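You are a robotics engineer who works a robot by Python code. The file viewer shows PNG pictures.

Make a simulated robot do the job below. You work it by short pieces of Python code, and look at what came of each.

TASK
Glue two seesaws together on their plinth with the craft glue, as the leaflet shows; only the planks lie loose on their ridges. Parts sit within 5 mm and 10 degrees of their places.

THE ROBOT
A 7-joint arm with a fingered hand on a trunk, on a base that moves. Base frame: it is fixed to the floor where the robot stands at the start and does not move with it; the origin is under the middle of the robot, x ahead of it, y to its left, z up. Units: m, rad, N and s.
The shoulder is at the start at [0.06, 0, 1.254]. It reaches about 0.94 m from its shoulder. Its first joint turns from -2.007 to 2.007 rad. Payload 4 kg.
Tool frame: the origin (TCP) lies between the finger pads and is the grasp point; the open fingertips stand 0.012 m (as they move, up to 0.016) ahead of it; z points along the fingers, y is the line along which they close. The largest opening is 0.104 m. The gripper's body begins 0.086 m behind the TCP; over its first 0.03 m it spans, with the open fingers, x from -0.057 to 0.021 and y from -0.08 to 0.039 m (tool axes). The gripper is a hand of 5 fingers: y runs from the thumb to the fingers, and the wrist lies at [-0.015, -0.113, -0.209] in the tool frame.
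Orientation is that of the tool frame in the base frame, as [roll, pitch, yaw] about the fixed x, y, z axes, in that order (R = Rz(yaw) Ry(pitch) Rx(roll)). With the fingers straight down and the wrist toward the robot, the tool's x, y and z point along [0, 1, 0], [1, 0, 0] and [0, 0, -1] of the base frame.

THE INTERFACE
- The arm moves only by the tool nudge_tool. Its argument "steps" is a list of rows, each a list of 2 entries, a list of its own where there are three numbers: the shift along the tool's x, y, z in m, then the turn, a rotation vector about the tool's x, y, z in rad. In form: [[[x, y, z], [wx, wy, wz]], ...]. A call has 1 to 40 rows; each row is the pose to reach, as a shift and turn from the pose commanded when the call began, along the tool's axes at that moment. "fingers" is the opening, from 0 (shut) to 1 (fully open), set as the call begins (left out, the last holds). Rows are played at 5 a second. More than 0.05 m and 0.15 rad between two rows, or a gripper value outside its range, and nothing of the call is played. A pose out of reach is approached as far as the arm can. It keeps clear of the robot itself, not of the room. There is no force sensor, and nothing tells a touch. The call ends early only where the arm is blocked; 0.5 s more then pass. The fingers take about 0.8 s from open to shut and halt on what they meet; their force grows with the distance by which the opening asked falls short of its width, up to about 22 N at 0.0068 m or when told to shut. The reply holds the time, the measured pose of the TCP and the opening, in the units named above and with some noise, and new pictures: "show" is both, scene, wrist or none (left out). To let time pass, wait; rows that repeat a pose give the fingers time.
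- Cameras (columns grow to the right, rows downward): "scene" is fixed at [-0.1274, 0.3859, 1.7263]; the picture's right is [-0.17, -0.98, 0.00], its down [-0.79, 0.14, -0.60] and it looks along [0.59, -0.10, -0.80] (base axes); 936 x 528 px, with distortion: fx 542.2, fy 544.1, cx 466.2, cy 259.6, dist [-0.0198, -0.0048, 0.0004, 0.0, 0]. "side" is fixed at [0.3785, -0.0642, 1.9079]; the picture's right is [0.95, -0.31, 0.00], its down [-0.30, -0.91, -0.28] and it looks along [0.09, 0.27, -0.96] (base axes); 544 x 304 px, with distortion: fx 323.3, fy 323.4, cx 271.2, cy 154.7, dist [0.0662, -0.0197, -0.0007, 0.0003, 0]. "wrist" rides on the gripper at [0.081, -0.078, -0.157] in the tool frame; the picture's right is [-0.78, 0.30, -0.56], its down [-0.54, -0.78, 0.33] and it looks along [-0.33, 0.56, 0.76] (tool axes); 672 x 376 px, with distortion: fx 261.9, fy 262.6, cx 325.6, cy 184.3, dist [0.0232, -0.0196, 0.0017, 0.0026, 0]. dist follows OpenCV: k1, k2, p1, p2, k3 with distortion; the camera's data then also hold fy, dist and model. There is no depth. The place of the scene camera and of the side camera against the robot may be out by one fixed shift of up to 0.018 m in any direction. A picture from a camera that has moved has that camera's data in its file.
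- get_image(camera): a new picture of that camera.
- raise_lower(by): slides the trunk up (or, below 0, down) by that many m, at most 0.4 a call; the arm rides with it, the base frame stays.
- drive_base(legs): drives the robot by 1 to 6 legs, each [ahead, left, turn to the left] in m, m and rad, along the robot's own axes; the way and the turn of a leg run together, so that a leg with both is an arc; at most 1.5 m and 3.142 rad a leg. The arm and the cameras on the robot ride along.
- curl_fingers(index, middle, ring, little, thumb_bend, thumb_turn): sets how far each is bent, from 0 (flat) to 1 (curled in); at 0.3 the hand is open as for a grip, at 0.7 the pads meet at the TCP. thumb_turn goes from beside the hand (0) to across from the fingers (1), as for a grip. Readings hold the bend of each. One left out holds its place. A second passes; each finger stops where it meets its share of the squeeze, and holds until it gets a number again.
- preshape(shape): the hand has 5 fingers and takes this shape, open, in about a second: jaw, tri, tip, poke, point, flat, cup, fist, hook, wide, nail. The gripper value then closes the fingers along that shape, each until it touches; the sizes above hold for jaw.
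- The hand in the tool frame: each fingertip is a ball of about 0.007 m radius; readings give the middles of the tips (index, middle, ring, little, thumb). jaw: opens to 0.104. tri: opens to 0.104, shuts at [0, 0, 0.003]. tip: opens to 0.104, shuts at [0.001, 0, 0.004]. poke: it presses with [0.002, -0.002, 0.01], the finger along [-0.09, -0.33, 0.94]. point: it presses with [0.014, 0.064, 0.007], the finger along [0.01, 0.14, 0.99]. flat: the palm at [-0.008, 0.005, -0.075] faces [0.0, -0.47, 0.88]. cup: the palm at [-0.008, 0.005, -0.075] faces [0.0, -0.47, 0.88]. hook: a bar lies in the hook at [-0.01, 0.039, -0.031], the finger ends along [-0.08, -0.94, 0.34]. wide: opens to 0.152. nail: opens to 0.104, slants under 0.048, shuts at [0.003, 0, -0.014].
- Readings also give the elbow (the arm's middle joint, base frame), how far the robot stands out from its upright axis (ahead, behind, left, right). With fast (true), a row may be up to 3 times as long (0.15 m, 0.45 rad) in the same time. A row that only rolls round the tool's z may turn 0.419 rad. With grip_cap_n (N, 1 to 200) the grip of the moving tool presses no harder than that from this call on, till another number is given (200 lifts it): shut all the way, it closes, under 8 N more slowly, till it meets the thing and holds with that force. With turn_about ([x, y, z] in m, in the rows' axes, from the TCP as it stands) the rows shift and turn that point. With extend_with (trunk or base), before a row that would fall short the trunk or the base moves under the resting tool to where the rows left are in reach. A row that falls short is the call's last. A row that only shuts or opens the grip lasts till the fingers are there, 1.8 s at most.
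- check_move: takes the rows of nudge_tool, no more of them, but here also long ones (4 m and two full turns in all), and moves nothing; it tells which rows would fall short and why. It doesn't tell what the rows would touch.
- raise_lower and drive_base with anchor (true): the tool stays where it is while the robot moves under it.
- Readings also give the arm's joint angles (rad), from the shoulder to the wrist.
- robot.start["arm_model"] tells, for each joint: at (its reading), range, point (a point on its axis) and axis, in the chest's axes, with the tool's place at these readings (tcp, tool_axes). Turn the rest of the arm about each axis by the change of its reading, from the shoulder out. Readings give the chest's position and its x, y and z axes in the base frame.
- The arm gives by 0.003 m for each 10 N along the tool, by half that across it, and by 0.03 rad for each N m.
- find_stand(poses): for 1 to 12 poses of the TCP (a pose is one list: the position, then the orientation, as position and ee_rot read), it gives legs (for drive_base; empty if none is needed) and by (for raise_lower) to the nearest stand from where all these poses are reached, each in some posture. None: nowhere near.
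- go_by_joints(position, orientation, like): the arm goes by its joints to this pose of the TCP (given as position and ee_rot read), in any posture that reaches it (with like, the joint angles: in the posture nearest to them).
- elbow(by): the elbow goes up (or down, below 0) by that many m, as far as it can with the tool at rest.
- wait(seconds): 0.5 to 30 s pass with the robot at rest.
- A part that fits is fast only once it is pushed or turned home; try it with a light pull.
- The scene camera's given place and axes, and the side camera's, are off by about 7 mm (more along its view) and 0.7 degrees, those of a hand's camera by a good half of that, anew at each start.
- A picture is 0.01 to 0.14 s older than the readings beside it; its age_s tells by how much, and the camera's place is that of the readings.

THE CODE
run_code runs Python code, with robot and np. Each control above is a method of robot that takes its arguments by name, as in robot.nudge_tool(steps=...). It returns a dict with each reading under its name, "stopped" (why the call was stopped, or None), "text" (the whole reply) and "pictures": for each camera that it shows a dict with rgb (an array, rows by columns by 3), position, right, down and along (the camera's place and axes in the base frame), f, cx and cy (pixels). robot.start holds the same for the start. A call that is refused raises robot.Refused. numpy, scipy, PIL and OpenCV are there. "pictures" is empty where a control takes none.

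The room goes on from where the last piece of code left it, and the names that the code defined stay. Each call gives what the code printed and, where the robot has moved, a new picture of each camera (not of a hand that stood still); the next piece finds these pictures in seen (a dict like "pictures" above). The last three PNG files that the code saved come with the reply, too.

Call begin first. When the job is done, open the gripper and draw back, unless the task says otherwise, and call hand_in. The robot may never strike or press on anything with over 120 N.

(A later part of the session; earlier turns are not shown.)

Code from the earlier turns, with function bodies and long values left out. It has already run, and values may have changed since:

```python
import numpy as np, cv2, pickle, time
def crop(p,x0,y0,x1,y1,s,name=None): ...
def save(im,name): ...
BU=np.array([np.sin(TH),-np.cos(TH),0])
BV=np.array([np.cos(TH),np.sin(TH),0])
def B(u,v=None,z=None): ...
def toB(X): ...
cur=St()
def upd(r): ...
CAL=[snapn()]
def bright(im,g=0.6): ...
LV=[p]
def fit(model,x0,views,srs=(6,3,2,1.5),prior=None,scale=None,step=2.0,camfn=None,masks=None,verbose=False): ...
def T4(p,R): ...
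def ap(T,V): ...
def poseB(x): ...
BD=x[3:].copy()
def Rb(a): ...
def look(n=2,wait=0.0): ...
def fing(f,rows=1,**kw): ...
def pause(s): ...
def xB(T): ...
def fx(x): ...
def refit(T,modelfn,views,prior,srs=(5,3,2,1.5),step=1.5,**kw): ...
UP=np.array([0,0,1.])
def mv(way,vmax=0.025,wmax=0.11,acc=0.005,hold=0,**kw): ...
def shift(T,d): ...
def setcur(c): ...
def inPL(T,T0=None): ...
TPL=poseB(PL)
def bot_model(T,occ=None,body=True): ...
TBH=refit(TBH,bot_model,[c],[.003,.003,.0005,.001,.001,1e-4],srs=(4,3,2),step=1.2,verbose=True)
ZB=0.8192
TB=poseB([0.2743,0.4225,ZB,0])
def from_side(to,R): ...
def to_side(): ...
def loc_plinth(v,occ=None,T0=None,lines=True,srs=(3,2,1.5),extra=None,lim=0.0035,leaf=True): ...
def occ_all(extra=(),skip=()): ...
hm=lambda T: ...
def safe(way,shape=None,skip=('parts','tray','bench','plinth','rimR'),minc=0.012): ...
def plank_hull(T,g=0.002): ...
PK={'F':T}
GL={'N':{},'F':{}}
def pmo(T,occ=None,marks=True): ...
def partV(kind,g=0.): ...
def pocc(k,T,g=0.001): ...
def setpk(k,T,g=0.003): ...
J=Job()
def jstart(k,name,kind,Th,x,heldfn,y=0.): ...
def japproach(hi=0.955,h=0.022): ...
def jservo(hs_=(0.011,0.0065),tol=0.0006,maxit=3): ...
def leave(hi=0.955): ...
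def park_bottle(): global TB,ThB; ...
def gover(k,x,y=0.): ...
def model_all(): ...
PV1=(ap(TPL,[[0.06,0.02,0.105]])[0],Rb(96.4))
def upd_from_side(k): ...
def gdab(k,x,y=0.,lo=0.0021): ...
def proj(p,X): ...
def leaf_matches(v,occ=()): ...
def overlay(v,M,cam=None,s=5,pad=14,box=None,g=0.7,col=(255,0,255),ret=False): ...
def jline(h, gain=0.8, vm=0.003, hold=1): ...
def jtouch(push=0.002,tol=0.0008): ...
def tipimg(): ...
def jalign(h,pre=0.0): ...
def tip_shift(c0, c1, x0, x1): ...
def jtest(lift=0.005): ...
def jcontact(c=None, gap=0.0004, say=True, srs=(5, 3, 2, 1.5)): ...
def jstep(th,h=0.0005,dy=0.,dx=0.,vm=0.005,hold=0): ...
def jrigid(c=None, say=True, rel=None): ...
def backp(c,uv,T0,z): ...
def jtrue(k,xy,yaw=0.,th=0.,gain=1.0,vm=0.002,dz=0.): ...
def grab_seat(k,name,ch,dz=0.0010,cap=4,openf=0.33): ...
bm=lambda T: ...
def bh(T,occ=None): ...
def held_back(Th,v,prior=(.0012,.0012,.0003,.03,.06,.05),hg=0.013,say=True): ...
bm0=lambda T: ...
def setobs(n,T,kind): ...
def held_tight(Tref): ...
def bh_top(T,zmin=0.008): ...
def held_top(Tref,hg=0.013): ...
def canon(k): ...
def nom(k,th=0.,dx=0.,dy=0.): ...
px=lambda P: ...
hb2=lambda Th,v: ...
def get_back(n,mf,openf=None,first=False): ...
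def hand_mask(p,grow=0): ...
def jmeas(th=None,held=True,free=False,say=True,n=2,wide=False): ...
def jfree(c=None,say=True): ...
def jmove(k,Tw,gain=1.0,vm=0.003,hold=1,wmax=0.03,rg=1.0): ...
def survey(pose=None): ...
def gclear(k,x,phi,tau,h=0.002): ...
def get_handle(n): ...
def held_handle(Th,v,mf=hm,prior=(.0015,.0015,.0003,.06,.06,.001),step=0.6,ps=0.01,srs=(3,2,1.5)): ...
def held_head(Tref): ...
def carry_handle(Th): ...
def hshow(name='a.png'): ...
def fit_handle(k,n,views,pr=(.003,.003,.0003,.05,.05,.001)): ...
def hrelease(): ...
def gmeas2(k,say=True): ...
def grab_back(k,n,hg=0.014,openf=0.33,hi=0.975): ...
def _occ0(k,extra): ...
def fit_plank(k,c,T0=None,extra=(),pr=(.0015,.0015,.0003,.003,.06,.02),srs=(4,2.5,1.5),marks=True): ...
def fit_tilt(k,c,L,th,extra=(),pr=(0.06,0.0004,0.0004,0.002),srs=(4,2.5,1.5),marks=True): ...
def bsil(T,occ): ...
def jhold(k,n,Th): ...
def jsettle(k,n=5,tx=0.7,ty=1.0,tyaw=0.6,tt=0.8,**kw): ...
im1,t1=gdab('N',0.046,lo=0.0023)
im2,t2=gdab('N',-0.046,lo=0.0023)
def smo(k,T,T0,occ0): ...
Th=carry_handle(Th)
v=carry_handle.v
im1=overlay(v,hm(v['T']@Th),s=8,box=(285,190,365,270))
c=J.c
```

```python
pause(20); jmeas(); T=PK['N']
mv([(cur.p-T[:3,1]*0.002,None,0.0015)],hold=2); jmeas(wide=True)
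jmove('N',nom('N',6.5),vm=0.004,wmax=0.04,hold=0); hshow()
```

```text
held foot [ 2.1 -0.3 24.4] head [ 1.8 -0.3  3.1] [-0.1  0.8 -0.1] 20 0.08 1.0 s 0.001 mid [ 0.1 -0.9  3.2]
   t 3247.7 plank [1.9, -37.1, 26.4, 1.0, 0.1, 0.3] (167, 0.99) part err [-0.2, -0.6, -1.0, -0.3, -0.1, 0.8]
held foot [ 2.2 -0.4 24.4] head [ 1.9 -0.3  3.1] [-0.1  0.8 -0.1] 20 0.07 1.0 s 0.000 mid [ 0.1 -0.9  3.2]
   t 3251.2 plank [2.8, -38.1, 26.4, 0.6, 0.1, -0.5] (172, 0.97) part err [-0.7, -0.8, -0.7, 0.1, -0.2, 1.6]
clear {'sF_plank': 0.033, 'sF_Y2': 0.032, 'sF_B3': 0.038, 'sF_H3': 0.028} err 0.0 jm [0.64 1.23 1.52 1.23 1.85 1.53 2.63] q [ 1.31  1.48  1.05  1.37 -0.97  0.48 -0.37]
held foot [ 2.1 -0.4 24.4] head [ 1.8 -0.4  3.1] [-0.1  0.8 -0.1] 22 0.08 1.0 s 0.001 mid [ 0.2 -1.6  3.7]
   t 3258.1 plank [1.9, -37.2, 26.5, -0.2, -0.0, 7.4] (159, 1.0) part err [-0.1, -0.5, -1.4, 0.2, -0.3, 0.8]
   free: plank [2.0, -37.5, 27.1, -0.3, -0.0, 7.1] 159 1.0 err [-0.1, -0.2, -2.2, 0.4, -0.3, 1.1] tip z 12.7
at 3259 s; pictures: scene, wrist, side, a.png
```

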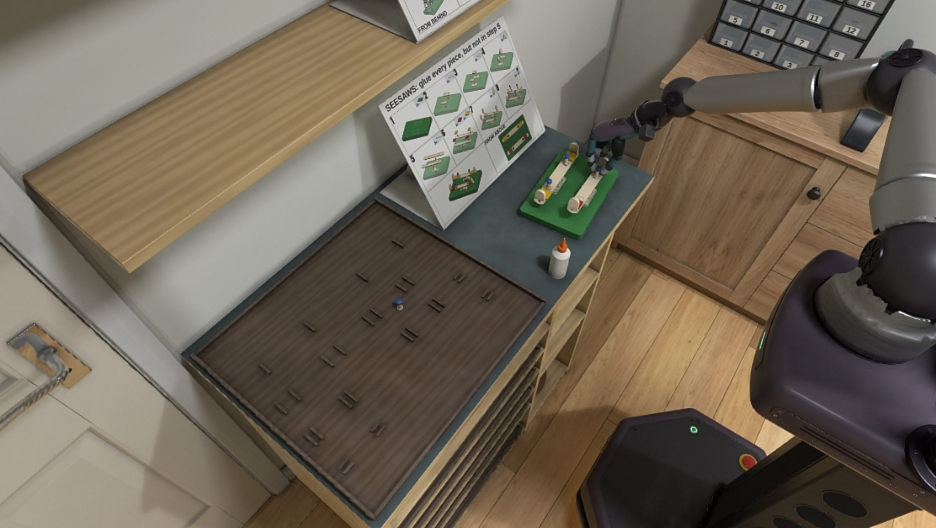

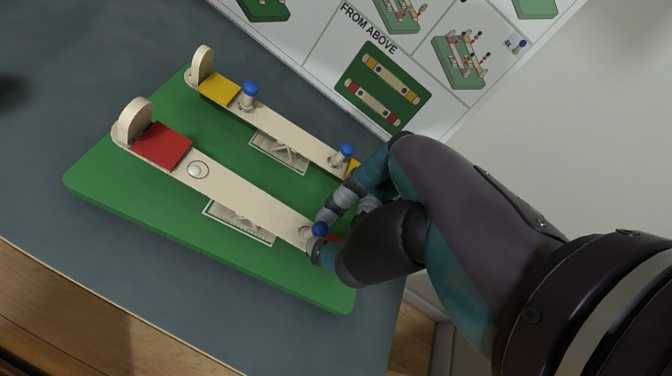

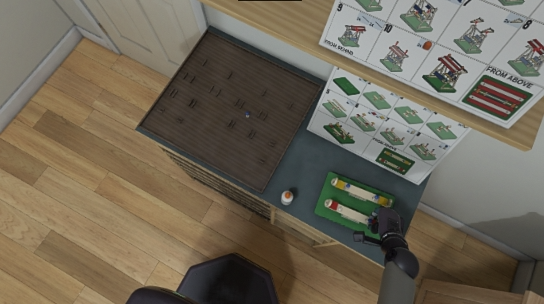

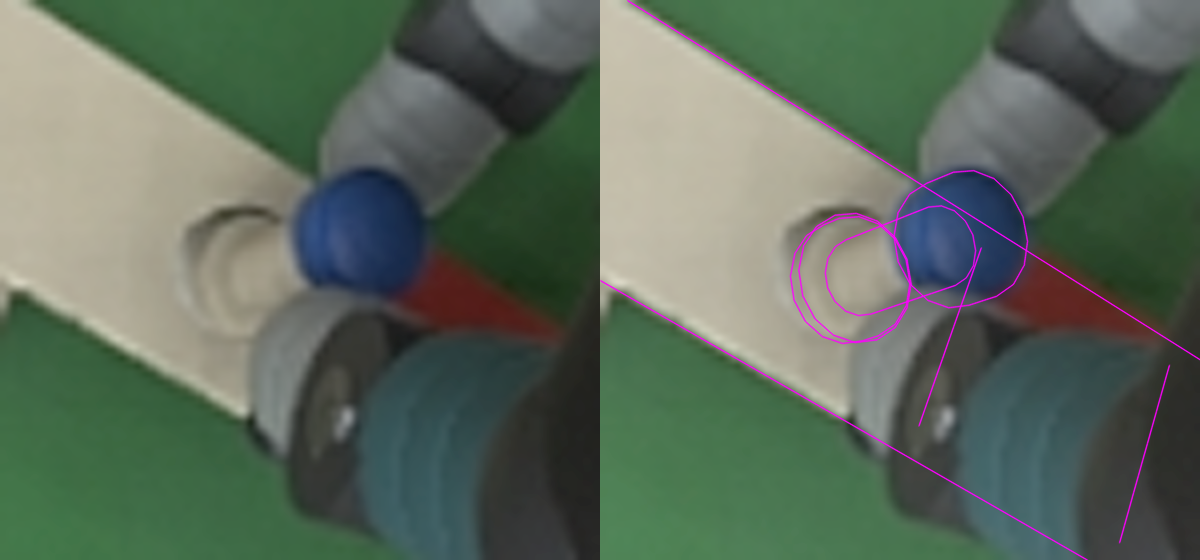

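```python
jmove('N',nom('N',13.3),vm=0.006,wmax=0.06,hold=0); c=hrelease(); canon('N')
way=leave(0.98)+[(B(0.22,0.55,0.98),Rb(88))]; safe(way,minc=0.006); mv(way,vmax=0.045,wmax=0.14)
Th=get_handle('H2'); Th=carry_handle(Th); v=carry_handle.v; im1=overlay(v,hm(v['T']@Th),s=8,box=(285,190,365,270))
jstart('N','H2','handle',Th,-0.046,held_head(Th))
japproach(0.985,h=0.022); jservo(hs_=(0.011,0.006),maxit=1); jalign(0.004,0.022)
c=J.c; save(np.hstack([im1,overlay(c,pmo(PK['N'])+hm(c['T']@J.Th),s=8,box=(270,190,360,270))]),'a.png')
```

```text
clear {'sF_plank': 0.028, 'sF_Y2': 0.026, 'sF_B3': 0.033, 'sF_H3': 0.027} err 0.0 jm [0.63 1.13 1.43 1.24 1.94 1.4  2.52] q [ 1.33  1.57  1.13  1.27 -0.89  0.6  -0.48]
held foot [ 2.1 -0.5 24.4] head [ 1.8 -0.4  3.1] [-0.1  0.8 -0.1] 22 0.07 1.0 s 0.000 mid [ 0.2 -1.6  3.7]
   t 3264.6 plank [2.7, -36.6, 26.7, 0.1, 0.0, 13.4] (161, 1.0) part err [-0.0, -0.5, -1.2, 0.1, -0.1, 1.0]
   free: plank [2.9, -36.9, 27.4, -0.0, -0.0, 13.1] 162 1.0 err [-0.1, -0.0, -2.2, 0.2, -0.1, 1.3] tip z 2.8
[2.7, -36.6, 26.5, 0.4, -0.0, 14.9] 143 1.0 3271.2
clear {'bottle': 0.073, 'sF_plank': 0.066, 'sF_Y2': 0.062, 'sF_B3': 0.048, 'sF_B2': 0.073, 'sF_H3': 0.052, 'sF_H4': 0.076, 'sN_plank': 0.071, 'sN_R2': 0.068, 'sN_R1': 0.077, 'sN_B4': 0.057, 'sN_B1': 0.053, 'sN_H1': 0.048} err 0.0001 jm [0.59 1.11 1.34 0.95 1.84 1.25 2.06] q [-0.07  0.81 -0.05  1.67 -0.85  0.03  0.94]
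clear {} err 0.0 jm [1.44 1.16 2.35 0.97 2.09 1.59 1.75] q [-0.52  1.35 -0.21  1.   -0.62  0.34  1.25]
clear {} err 0.0001 jm [1.46 1.43 2.41 1.01 2.19 1.6  1.75] q [-0.49  1.27 -0.16  1.05 -0.68  0.38  1.25]
hover [0.0121, 0.6232, 0.825, -10.0, 0.0, -0.0] 32 0.12 0.03
low [  0.7  -1.5 -14.1]
at [ 0.3 -0.2 -0.8]
w 0.0081 0.0082 [[0.5, 9.1, 4.0], [0.0, -14.6, 3.4]]
held foot [ 2.3  0.1 25.5] head [ 1.9 -1.7  4.3] [ 4.8  1.  -0. ] 34 0.16 0.97 s 0.008 mid [ 0.2 -2.8  3.7]
clear {} err 0.0 jm [1.4  1.17 2.07 1.06 2.   1.52 1.82] q [ 0.56  0.9   0.5   1.59 -0.87  0.16  0.37]
held foot [ 1.4 -0.7 25.6] head [ 1.3 -1.8  4.3] [ 3.   0.1 -0.1] 35 0.09 0.97 s 0.000 mid [-0.5 -2.   3.4]
clear {'sF_plank': 0.057, 'sF_Y1': 0.059, 'sF_B2': 0.064, 'sF_H3': 0.069, 'sF_H4': 0.045} err 0.0001 jm [0.66 1.21 1.47 1.04 2.01 1.41 2.63] q [ 1.25  1.33  1.01  1.52 -0.78  0.47 -0.28]
held foot [ 1.9 -0.7 25.6] head [ 1.9 -1.8  4.3] [ 3.   0.1 -0.1] 22 0.08 1.0 s 0.001 mid [ 0.4 -2.5  3.4]
   t 3297.6 plank [2.8, -36.9, 26.5, 0.3, -0.1, 14.9] (35, 1.0) part err [0.7, -0.7, 21.3, -0.1, 0.2, -0.1]
held foot [ 1.9 -0.7 25.6] head [ 1.9 -1.8  4.3] [ 3.   0.1 -0.1] 22 0.1 1.0 s 0.001 mid [ 0.4 -2.5  3.4]
   t 3298.5 plank [2.6, -36.9, 26.5, 0.3, -0.1, 14.9] (38, 1.0) part err [-0.8, 0.9, 12.3, 0.3, 0.0, 0.0]
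held foot [ 2.  -0.6 25.6] head [ 1.9 -1.8  4.3] [ 3.   0.1 -0.1] 22 0.07 1.0 s 0.000 mid [ 0.4 -2.5  3.4]
   t 3299.3 plank [2.6, -36.8, 26.5, 0.3, -0.1, 14.9] (42, 0.98) part err [-0.5, 0.3, 6.1, 0.3, -0.0, -0.0]
held foot [ 2.  -0.6 25.6] head [ 1.9 -1.7  4.3] [ 3.   0.1 -0.1] 22 0.08 1.0 s 0.000 mid [ 0.4 -2.5  3.4]
   t 3299.7 plank [2.5, -36.9, 26.5, 0.3, -0.1, 14.9] (43, 1.0) part err [-0.3, 0.5, 4.7, 0.1, 0.0, -0.1]
held foot [ 2.  -0.6 25.6] head [ 1.9 -1.7  4.3] [ 3.   0.1 -0.1] 22 0.09 1.0 s 0.000 mid [ 0.4 -2.5  3.4]
   t 3300.5 plank [2.5, -37.0, 26.6, 0.5, -0.0, 14.9] (42, 1.0) part err [0.1, -0.2, 3.0, -0.4, 0.1, -1.0]
at 3301 s; pictures: scene, wrist, side, a.png
```

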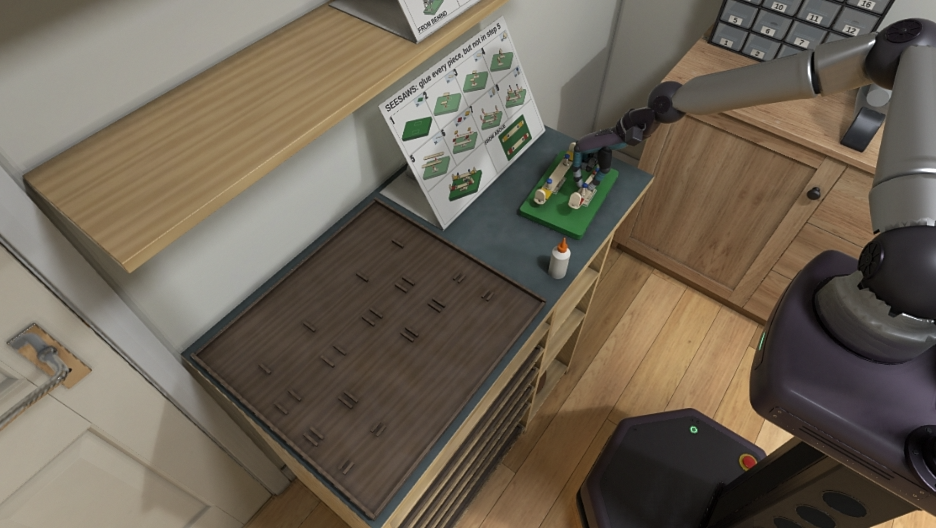

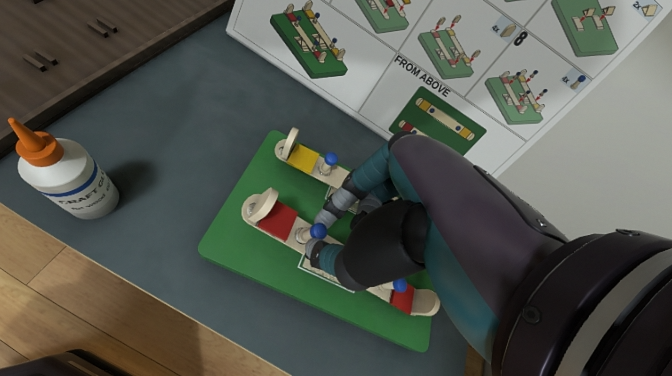

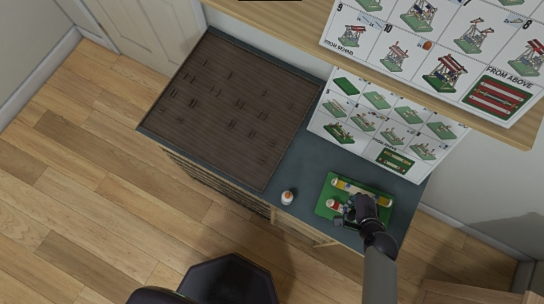

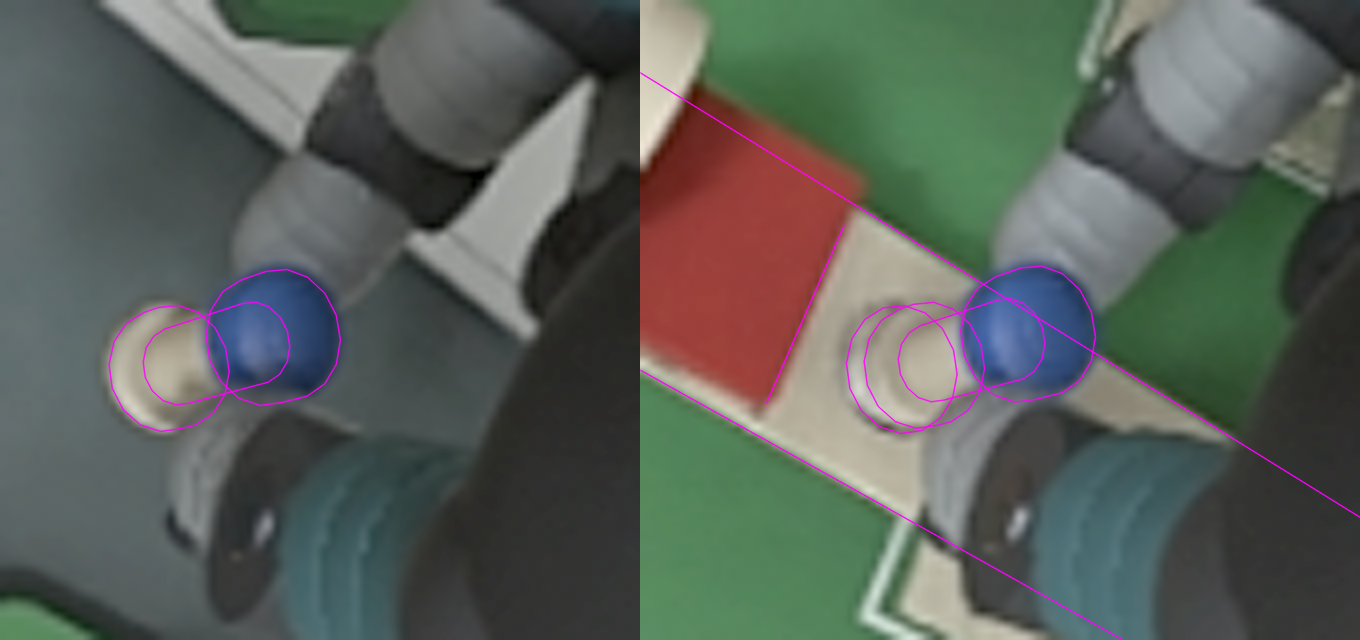

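```python
ca=J.c; jline(-0.0022,gain=0.6); J.t0=cur.t; jmeas(th=np.radians(13.3)); cb=J.c
save(np.hstack([bright(crop(x,275,200,350,270,8),0.8) for x in (ca,cb)]),'a.png')
```

```text
held foot [ 2.  -0.7 25.6] head [ 1.9 -1.8  4.3] [ 3.   0.1 -0.1] 22 0.07 1.0 s 0.000 mid [ 0.4 -2.5  3.4]
   t 3301.3 plank [2.9, -36.8, 26.4, -0.0, -0.1, 13.7] (40, 1.0) part err [-0.1, -0.6, 0.2, 0.1, 0.1, 0.3]
at 3301 s; pictures: scene, wrist, side, a.png
```

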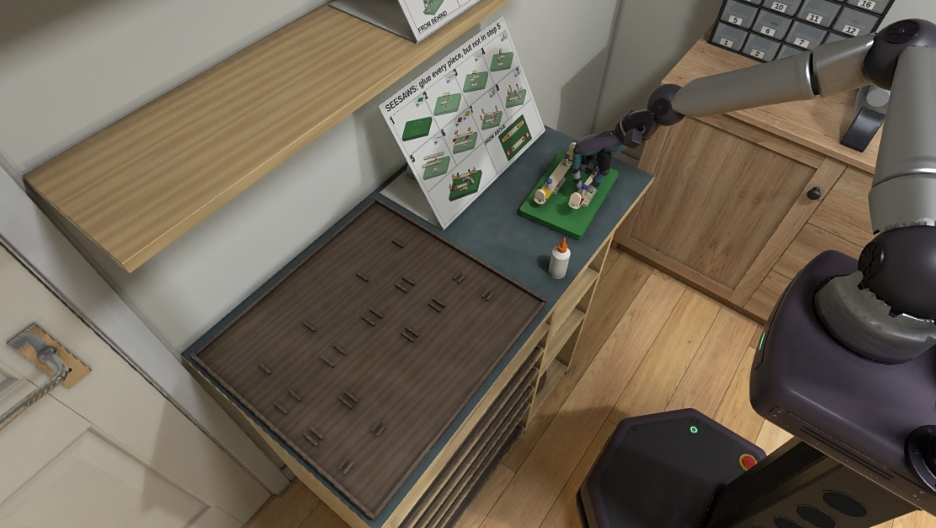

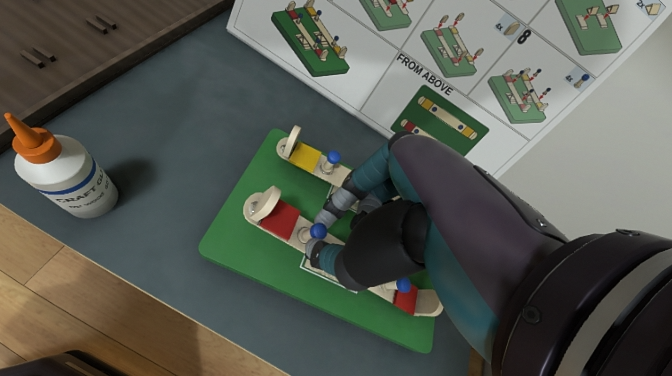

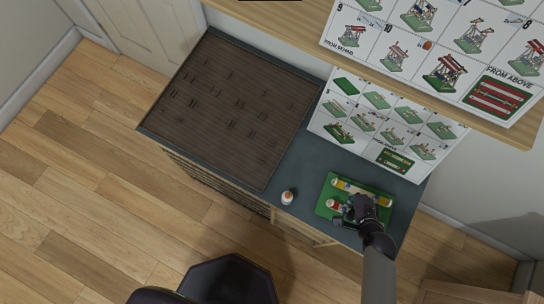

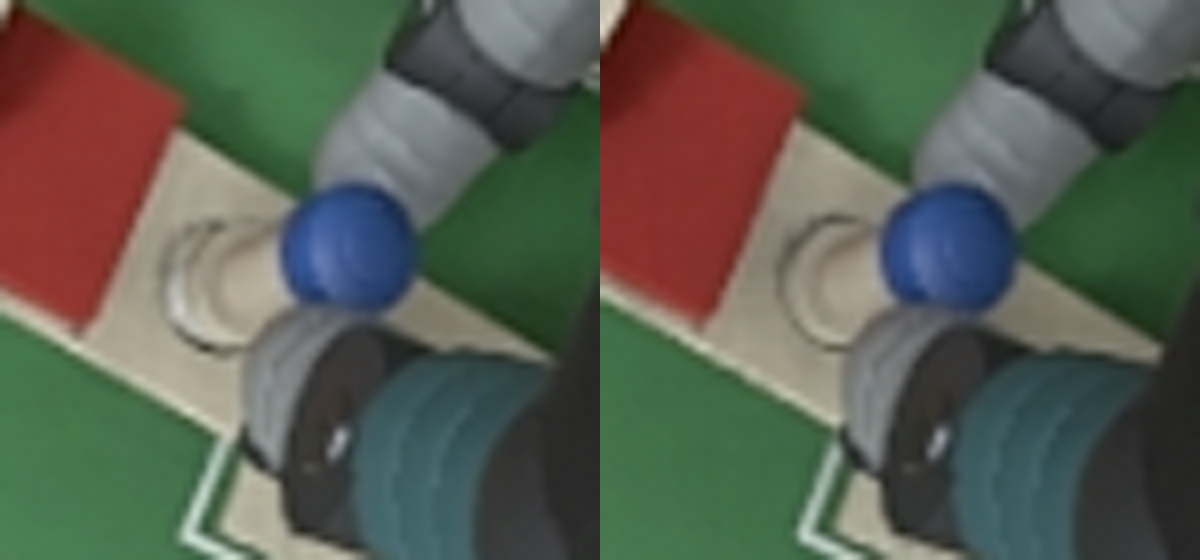

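```python
n=PK['N'][:3,2]; mv([(cur.p-n*0.0012,None,0.002)],hold=2); jmeas(th=np.radians(12.5)); cc=J.c; print(np.round(cur.dev*1000,1))
save(np.hstack([bright(crop(x,275,200,350,270,8),0.8) for x in (cb,cc)]),'a.png')
```

```text
held foot [ 2.  -0.7 25.6] head [ 1.9 -1.8  4.3] [ 3.   0.1 -0.1] 22 0.09 1.0 s 0.000 mid [ 0.4 -2.5  3.4]
   t 3301.9 plank [3.0, -36.8, 26.4, -0.3, -0.2, 13.2] (42, 1.0) part err [-0.2, -0.6, -0.7, 0.4, 0.1, 0.8]
[ 1.  -0.9 -0.4]
at 3303 s; pictures: scene, wrist, side, a.png
```

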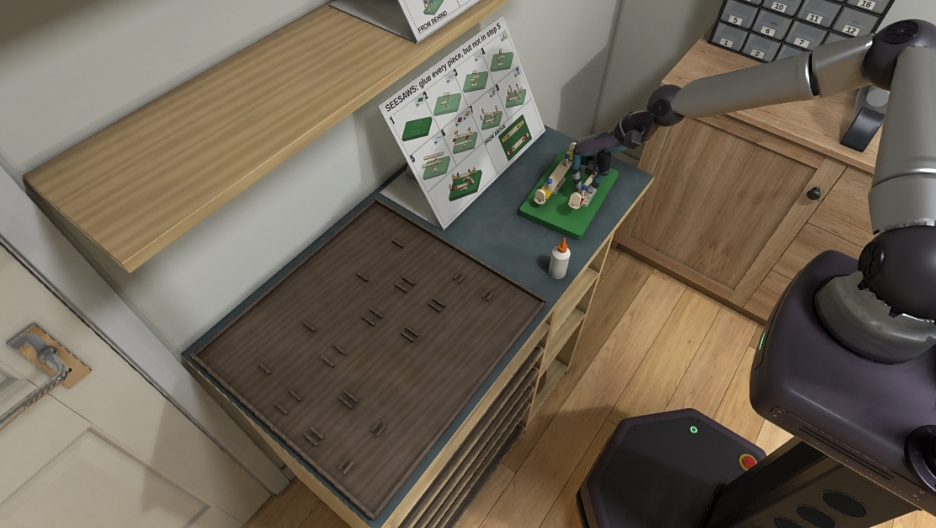

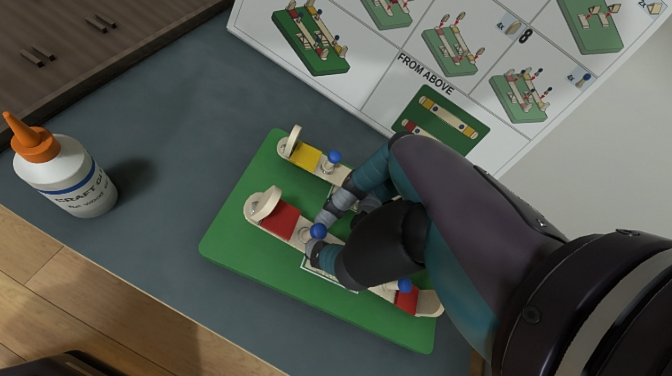

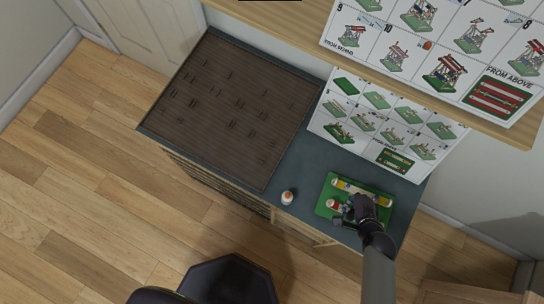

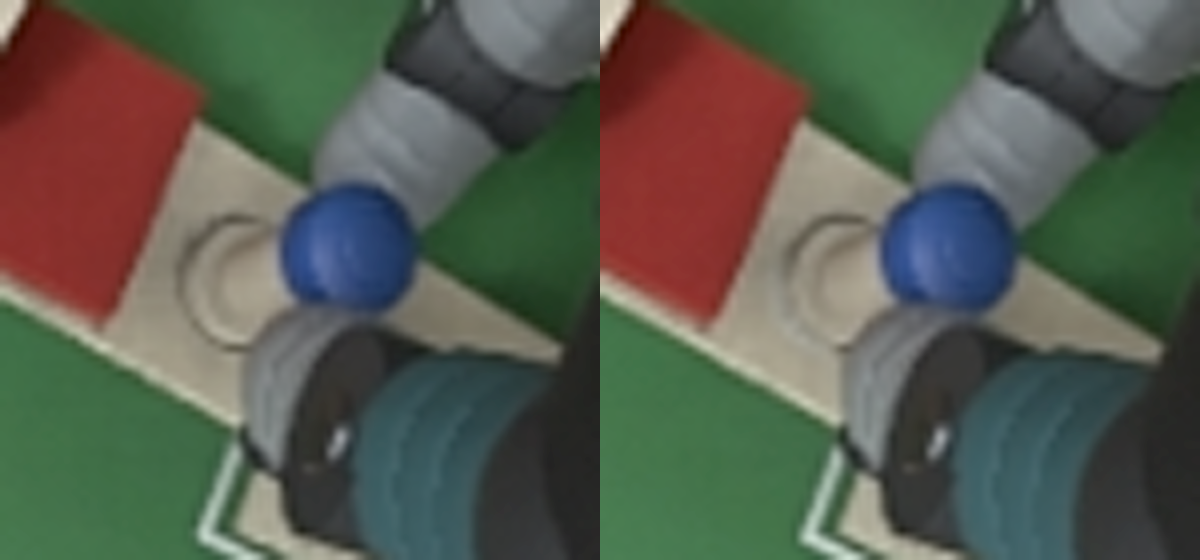

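```python
pause(25); jmeas(); c0=J.c; T=PK['N']
mv([(cur.p-T[:3,0]*0.002+T[:3,1]*0.0015,None,0.0015)],hold=2); jmeas(wide=True)
save(np.hstack([bright(crop(x,230,170,450,330,3),0.7) for x in (c0,J.c)]),'a.png')
```

```text
held foot [ 1.8 -0.6 25.6] head [ 1.8 -1.7  4.3] [ 3.   0.1 -0.1] 24 0.07 1.0 s 0.000 mid [ 0.  -3.   3.1]
   t 3331.0 plank [3.0, -36.1, 26.4, 0.8, 0.1, 13.7] (42, 1.0) part err [0.0, -0.3, -1.0, -0.7, 0.1, 0.3]
held foot [ 2.  -0.6 25.6] head [ 2.  -1.7  4.3] [ 3.   0.1 -0.1] 23 0.08 1.0 s 0.000 mid [ 0.  -3.   3.1]
   t 3333.7 plank [0.9, -35.7, 26.9, 0.2, -0.1, 14.0] (41, 0.98) part err [-0.7, 0.1, -1.7, -0.2, 0.1, 0.0]
at 3335 s; pictures: scene, wrist, side, a.png
```

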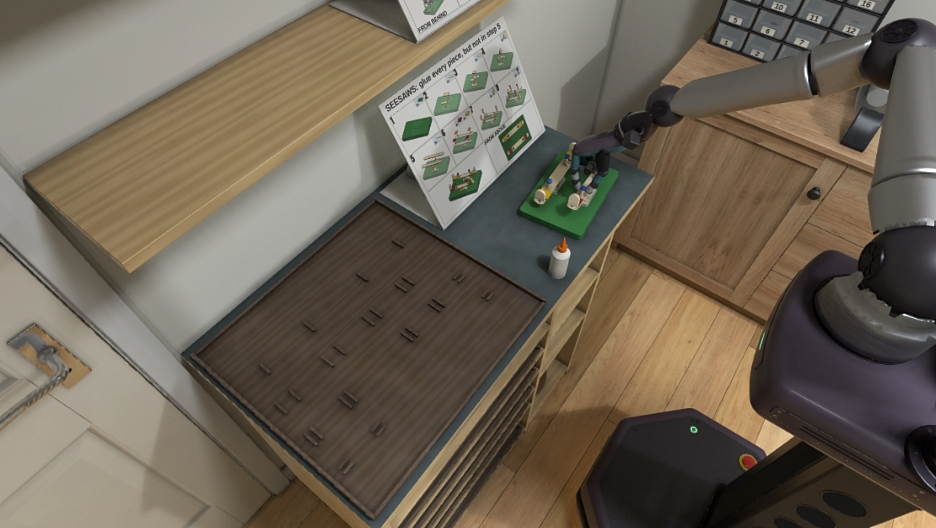

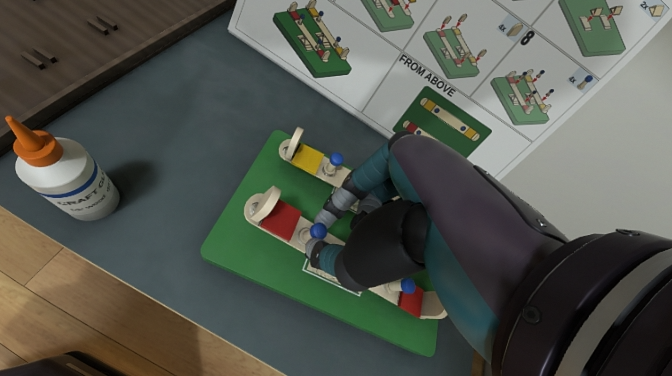

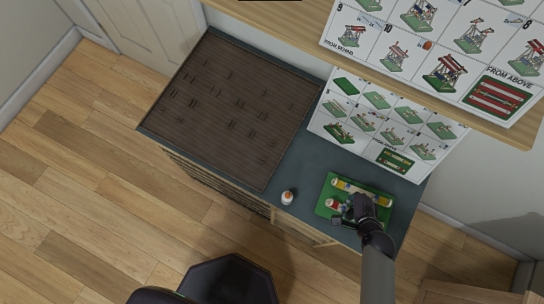

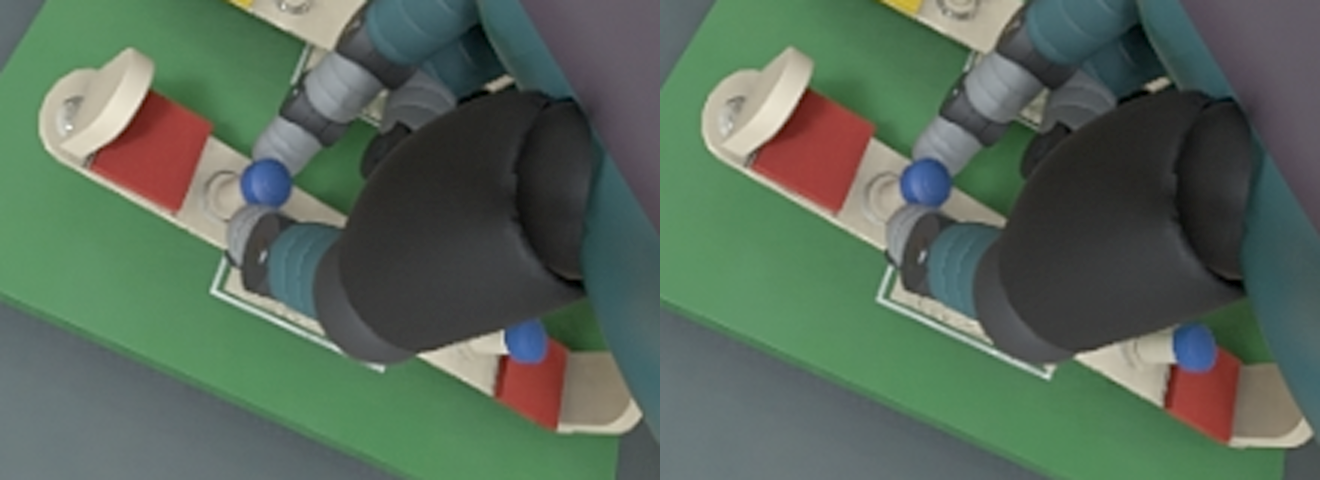

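```python
jmove('N',nom('N',7.0,-0.0005),vm=0.004,wmax=0.04,hold=0); jmove('N',nom('N',0.5,-0.0005),vm=0.004,wmax=0.04)
fing(0.28); pause(1.5); n=UP; mv([(cur.p+n*0.014,None,0.005),(cur.p+n*0.035,None,0.01)]); GL['N']['H2']=(T4([-0.046,0,0],np.eye(3)),'handle'); setpk('N',PK['N'])
way=[(np.r_[cur.p[:2],0.975],None),PV1]; safe(way,minc=0.004); mv(way); v=look(3); c=loc_plinth(v,occ=occ_all()); save(overlay(c,model_all(),s=4),'a.png')
```

```text
clear {'sF_plank': 0.037, 'sF_Y1': 0.037, 'sF_Y2': 0.077, 'sF_B2': 0.045, 'sF_H3': 0.057, 'sF_H4': 0.029} err 0.0 jm [0.78 1.42 1.68 1.04 1.96 1.68 2.84] q [ 1.11  1.22  0.79  1.61 -0.9   0.24 -0.09]
held foot [ 2.  -0.5 25.6] head [ 2.  -1.6  4.3] [ 3.   0.1 -0.1] 23 0.13 1.0 s 0.000 mid [ 0.  -3.   3.1]
   t 3342.5 plank [1.5, -36.7, 26.4, 0.1, -0.0, 7.1] (43, 1.0) part err [0.0, 0.4, -2.9, -0.1, -0.1, -0.1]
clear {'sF_plank': 0.033, 'sF_Y1': 0.033, 'sF_B2': 0.041, 'sF_H3': 0.06, 'sF_H4': 0.027} err 0.0001 jm [0.93 1.4  1.89 0.99 1.95 1.85 2.93] q [ 0.91  1.09  0.54  1.66 -0.92  0.05  0.07]
held foot [ 2.  -0.4 25.6] head [ 2.  -1.5  4.3] [ 3.   0.1 -0.1] 23 0.08 1.0 s 0.000 mid [ 0.  -3.   3.1]
   t 3349.3 plank [1.6, -36.2, 26.1, -0.4, -0.0, 1.1] (41, 1.0) part err [0.5, -0.3, -1.1, 0.3, 0.0, -0.9]
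clear {'sF_plank': 0.079, 'sF_Y1': 0.076, 'sF_Y2': 0.075, 'sF_B3': 0.057, 'sF_B2': 0.069, 'sF_H3': 0.054, 'sF_H4': 0.061, 'sN_plank': 0.071, 'sN_R2': 0.079, 'sN_R1': 0.068, 'sN_B4': 0.062, 'sN_B1': 0.057, 'sN_H1': 0.06, 'sN_H2': 0.049} err 0.0 jm [0.83 1.27 1.63 0.94 2.   1.55 2.69] q [ 1.12  1.26  0.93  1.3  -0.83  0.46 -0.31]
at 3359 s; pictures: scene, wrist, side, a.png
```

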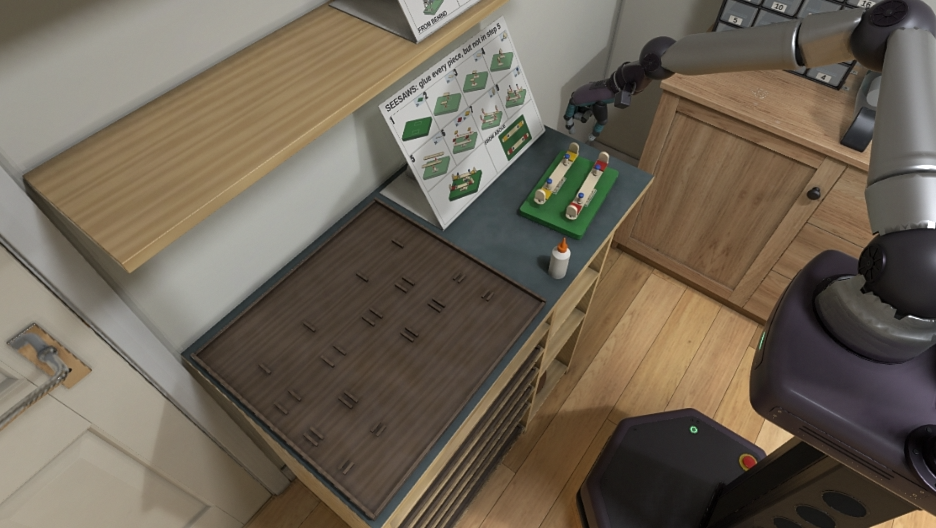

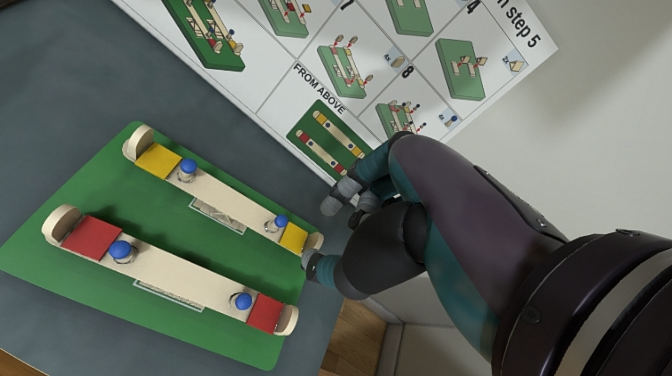

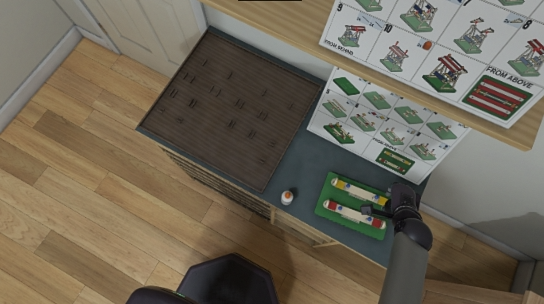

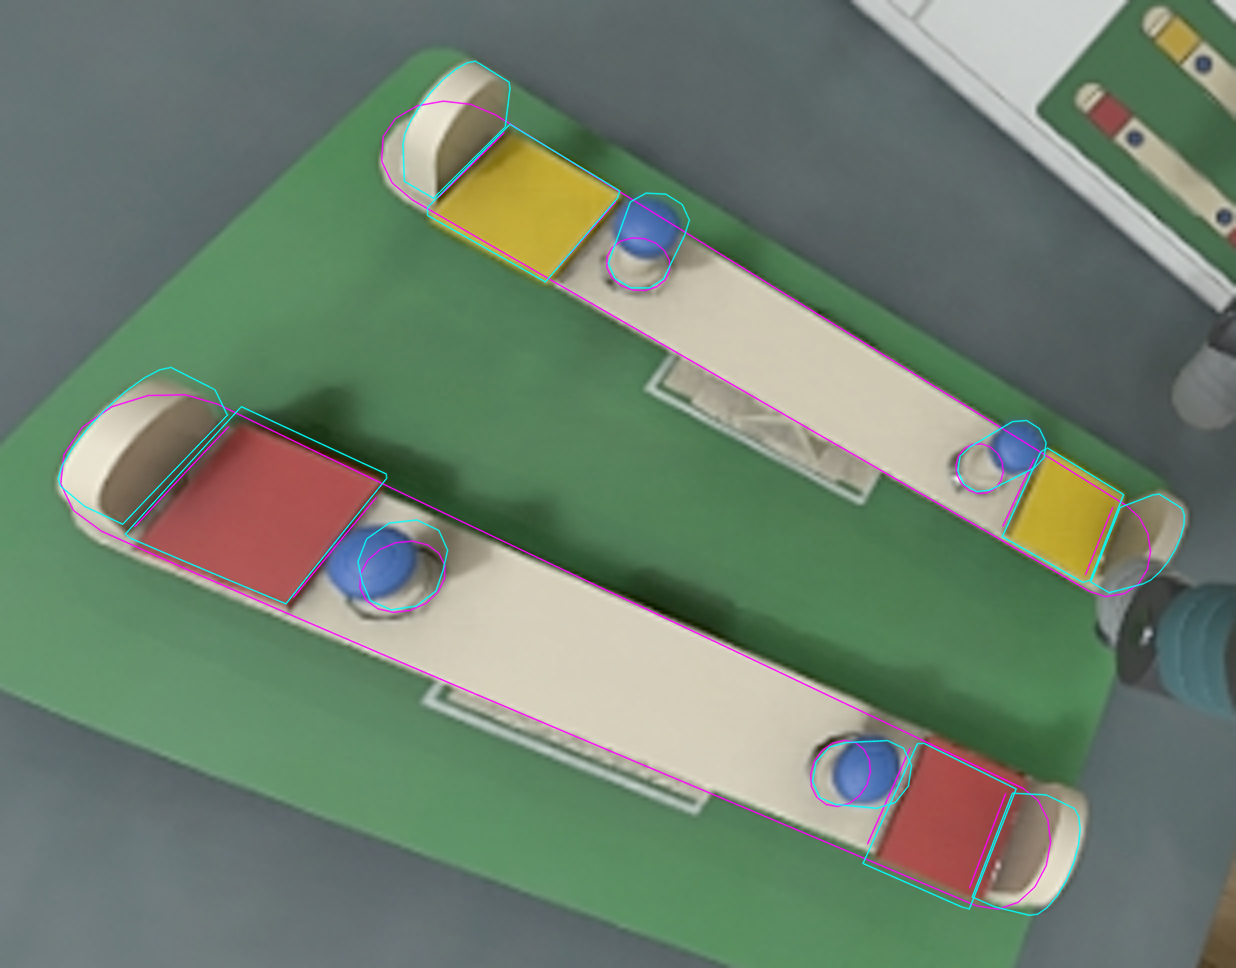

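```python
for i in range(2):
    v=look(3); c=loc_plinth(v,occ=occ_all()); setcur(c)
    best=[]
    for th in (0,-5,-10):
        T=fit_tilt('N',c,shift(TPL,[0.0012,-0.0368,0.0261]),np.radians(th),[],pr=(0.08,0.003,0.002,0.03),srs=(5,3,2,1.5)); best.append((fit.n*fit.inl,T)); print(th,inPL(T),fit.n,round(fit.inl,2))
    setpk('N',max(best,key=lambda a:a[0])[1]); pause(2)
save(overlay(c,model_all(),s=4),'a.png')
```

```text
0 [0.8, -35.9, 26.1, 0.6, -0.0, -4.4] 150 0.95
-5 [1.1, -35.9, 26.1, 0.6, -0.0, -3.4] 159 0.94
-10 [1.2, -35.9, 26.1, 0.4, 0.0, -4.0] 160 0.95
0 [1.2, -35.8, 26.1, 0.6, -0.0, -4.4] 151 0.99
-5 [1.3, -35.8, 26.1, 0.6, -0.0, -4.0] 158 0.95
-10 [1.3, -35.8, 26.1, 0.4, 0.0, -5.0] 158 0.96
at 3363 s; pictures: scene, wrist, side, a.png
```

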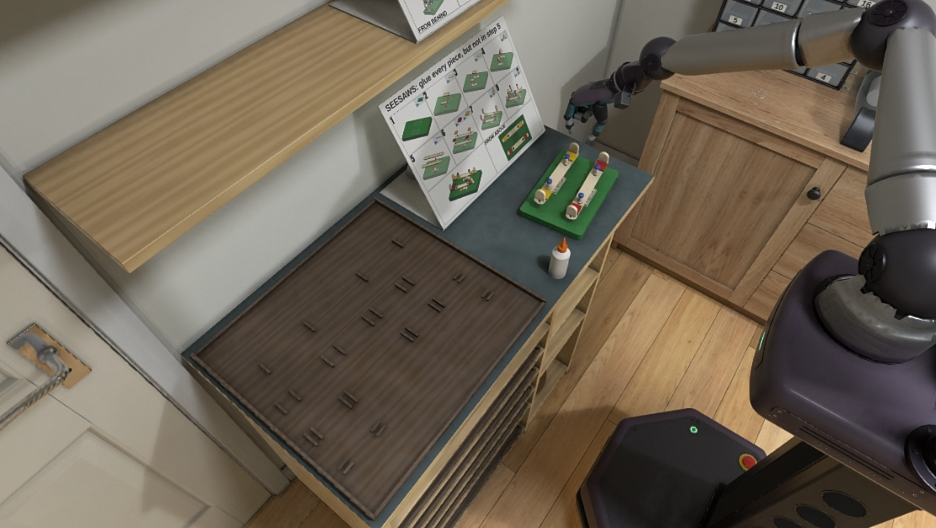

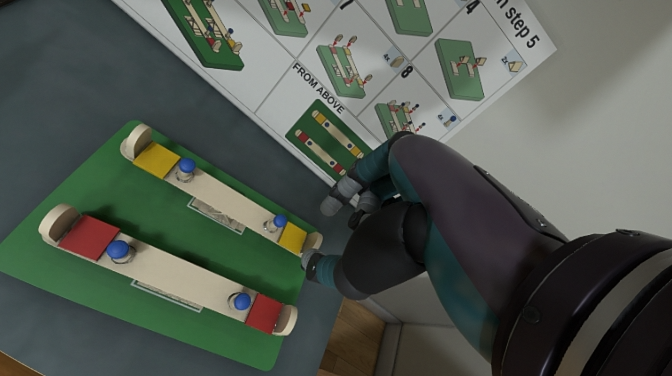

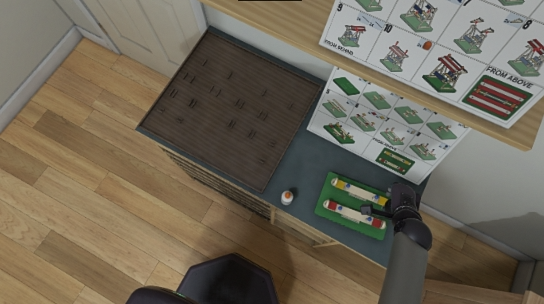

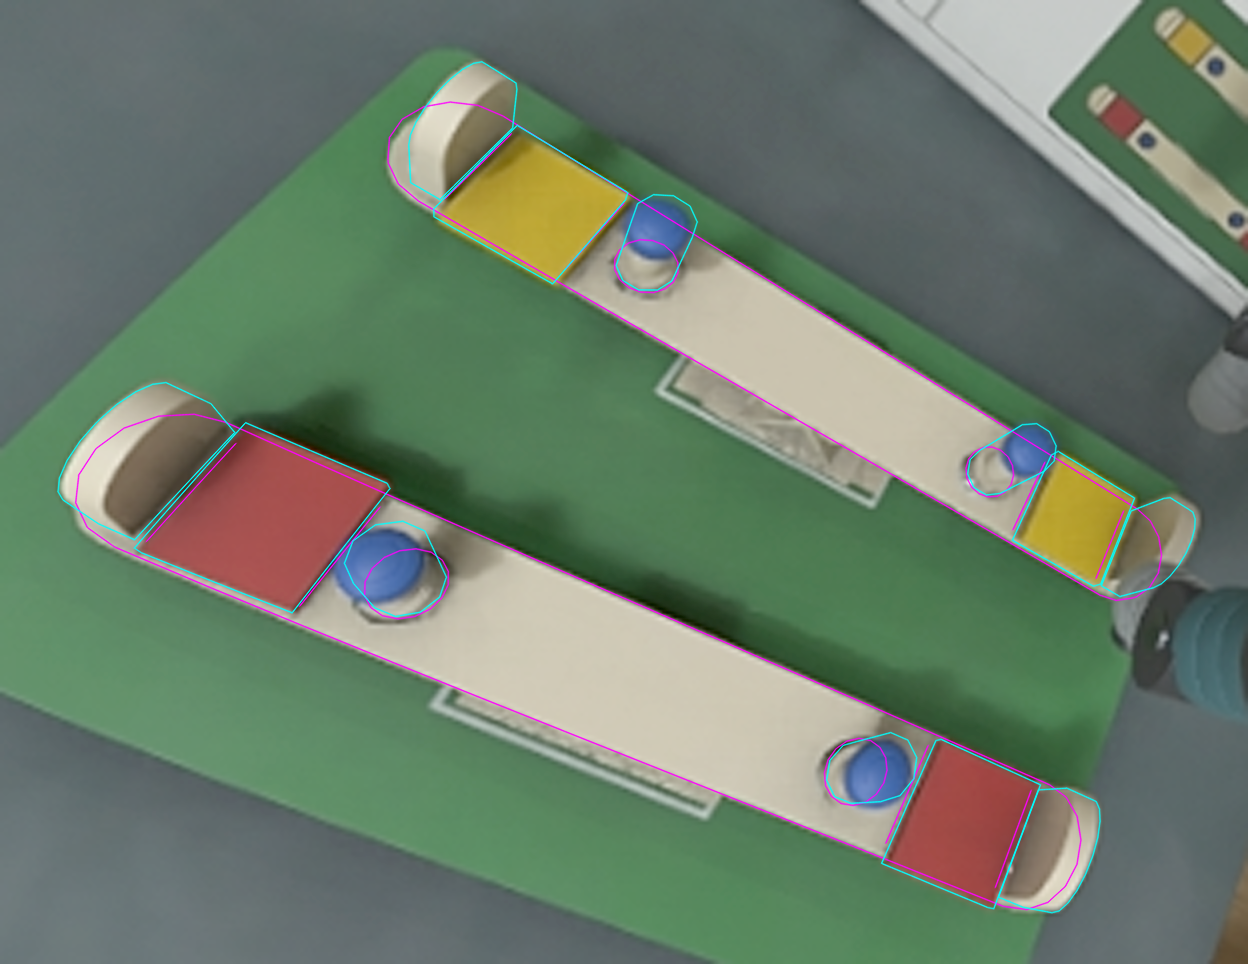

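```python
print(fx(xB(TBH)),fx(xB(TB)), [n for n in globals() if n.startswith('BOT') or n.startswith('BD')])
def unwrap(c,T,r=0.0175,z0=0.005,z1=0.065,res=0.00025,az=(-180,180)):
    a=np.radians(np.arange(az[0],az[1],np.degrees(res/r))); z=np.arange(z1,z0,-res); A,Z=np.meshgrid(a,z)
    N=(np.cos(A)[...,None]*BU+np.sin(A)[...,None]*BV); P=T[:3,3]+N*r+Z[...,None]*UP
    U=proj(c,P.reshape(-1,3)).reshape(*A.shape,2).astype(np.float32); im=cv2.remap(c['rgb'],U[...,0],U[...,1],cv2.INTER_CUBIC)
    d=np.array(c['position'])-P; vis=(d*N).sum(-1)/np.linalg.norm(d,axis=-1)>0.12; im=bright(im,0.8); im[~vis]=40
    im=np.ascontiguousarray(im)
    for t in range(az[0],az[1],30):
        x=int((t-az[0])/np.degrees(res/r)); cv2.line(im,(x,0),(x,8),(255,0,0),1); cv2.putText(im,str(t),(x+1,18),0,0.3,(255,0,0),1)
    return im
ims=[unwrap(x,TBH) for x in (CAL[1],CAL[7],CAL[8],LV[0],LV[1])]+[unwrap(J.c,TB)]
save(cv2.resize(np.vstack([np.hstack(ims[:3]),np.hstack(ims[3:])]),None,fx=1.2,fy=1.2),'a.png')
```

```text
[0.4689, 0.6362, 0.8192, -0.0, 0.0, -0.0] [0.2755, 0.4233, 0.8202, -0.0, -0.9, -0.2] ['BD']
at 3363 s; pictures: a.png
```

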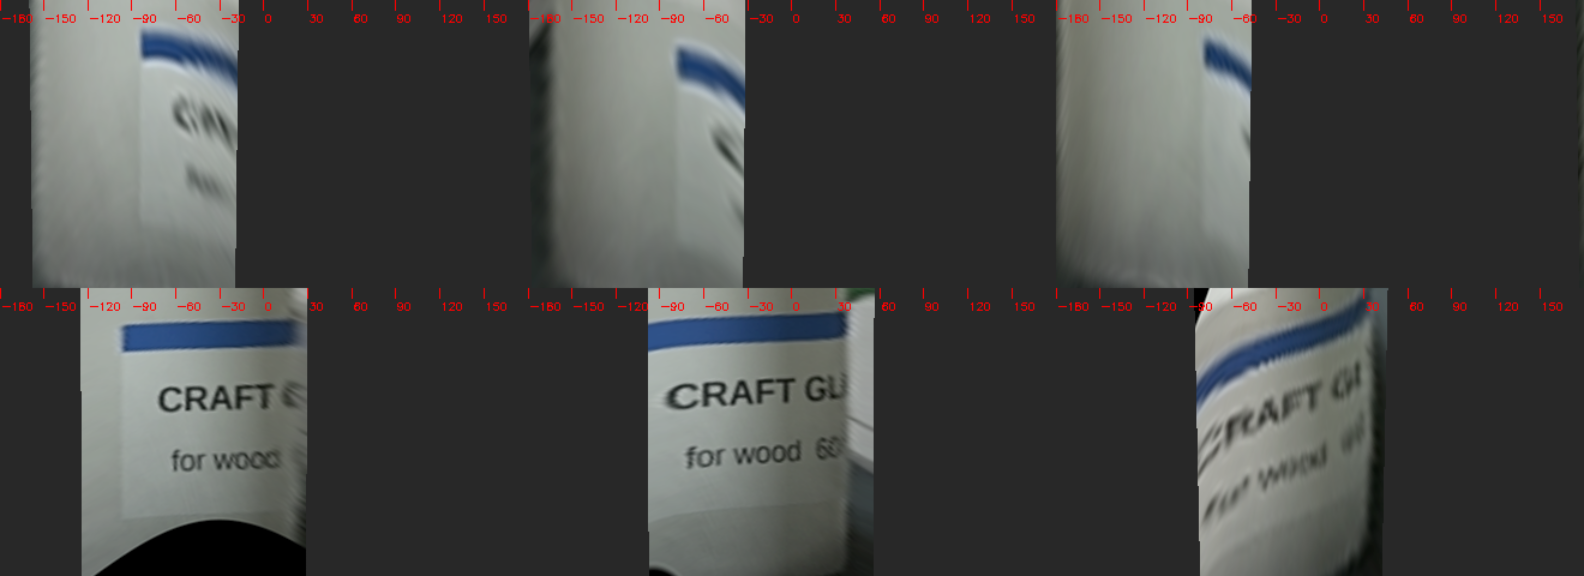

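```python
print(BD)
way=[(np.r_[cur.p[:2],0.99],None),(B(0.36,0.50,0.99),Rb(96))]; safe(way,minc=0.01); mv(way,vmax=0.04,wmax=0.14)
upd(robot.preshape(shape='tri')); fing(0.58); to_side(); v=look(3)
T=refit(poseB([*toB(TB[:3,3])[:2],ZB+0.0006,0]),bot_model,[v],[.003,.003,.001,.001,.001,1e-4],srs=(5,3,2),step=1.2); print(fx(xB(T)),fit.n,fit.inl); TBn=T
ims=[]
for x,T0 in ((LV[0],TBH),(LV[1],TBH),(CAL[1],TBH),(v,TBn)):
    T=refit(T0,bot_model,[x],[.004,.004,.002,.001,.001,1e-4],srs=(5,3,2),step=1.2); print(fx(xB(T)),fit.n,round(fit.inl,2)); ims.append(unwrap(x,T,r=BD[0],az=(-150,60),res=0.00018))
save(np.hstack(ims),'a.png')
```

```text
[0.0182 0.0674 0.0776 0.0091 0.0877 0.0054 0.1112 0.0013]
clear {'sF_B3': 0.071, 'sF_H3': 0.069, 'sN_B4': 0.065, 'sN_H1': 0.069} err 0.0 jm [0.82 1.13 1.61 0.88 2.01 1.5  2.68] q [ 0.71  0.81  0.52  1.78 -0.84  0.07  0.28]
clear {'bench': 0.044, 'plinth': 0.068, 'bottle': 0.042} err 0.0001 jm [0.6  0.77 1.53 0.28 2.03 0.43 2.68] q [ 1.24  1.94  0.56  2.12 -0.69 -1.55  0.32]
[0.275, 0.4236, 0.8192, -0.0, -0.0, -0.1] 181 0.8729281767955801
[0.4677, 0.6361, 0.8197, -0.0, 0.1, -0.1] 344 0.84
[0.4668, 0.6347, 0.821, -0.0, 0.1, -0.1] 393 0.81
[0.4701, 0.6365, 0.8208, -0.0, -0.0, -0.0] 177 0.95
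[0.275, 0.4237, 0.8192, -0.0, -0.0, -0.1] 181 0.87
at 3377 s; pictures: scene, wrist, side, a.png
```

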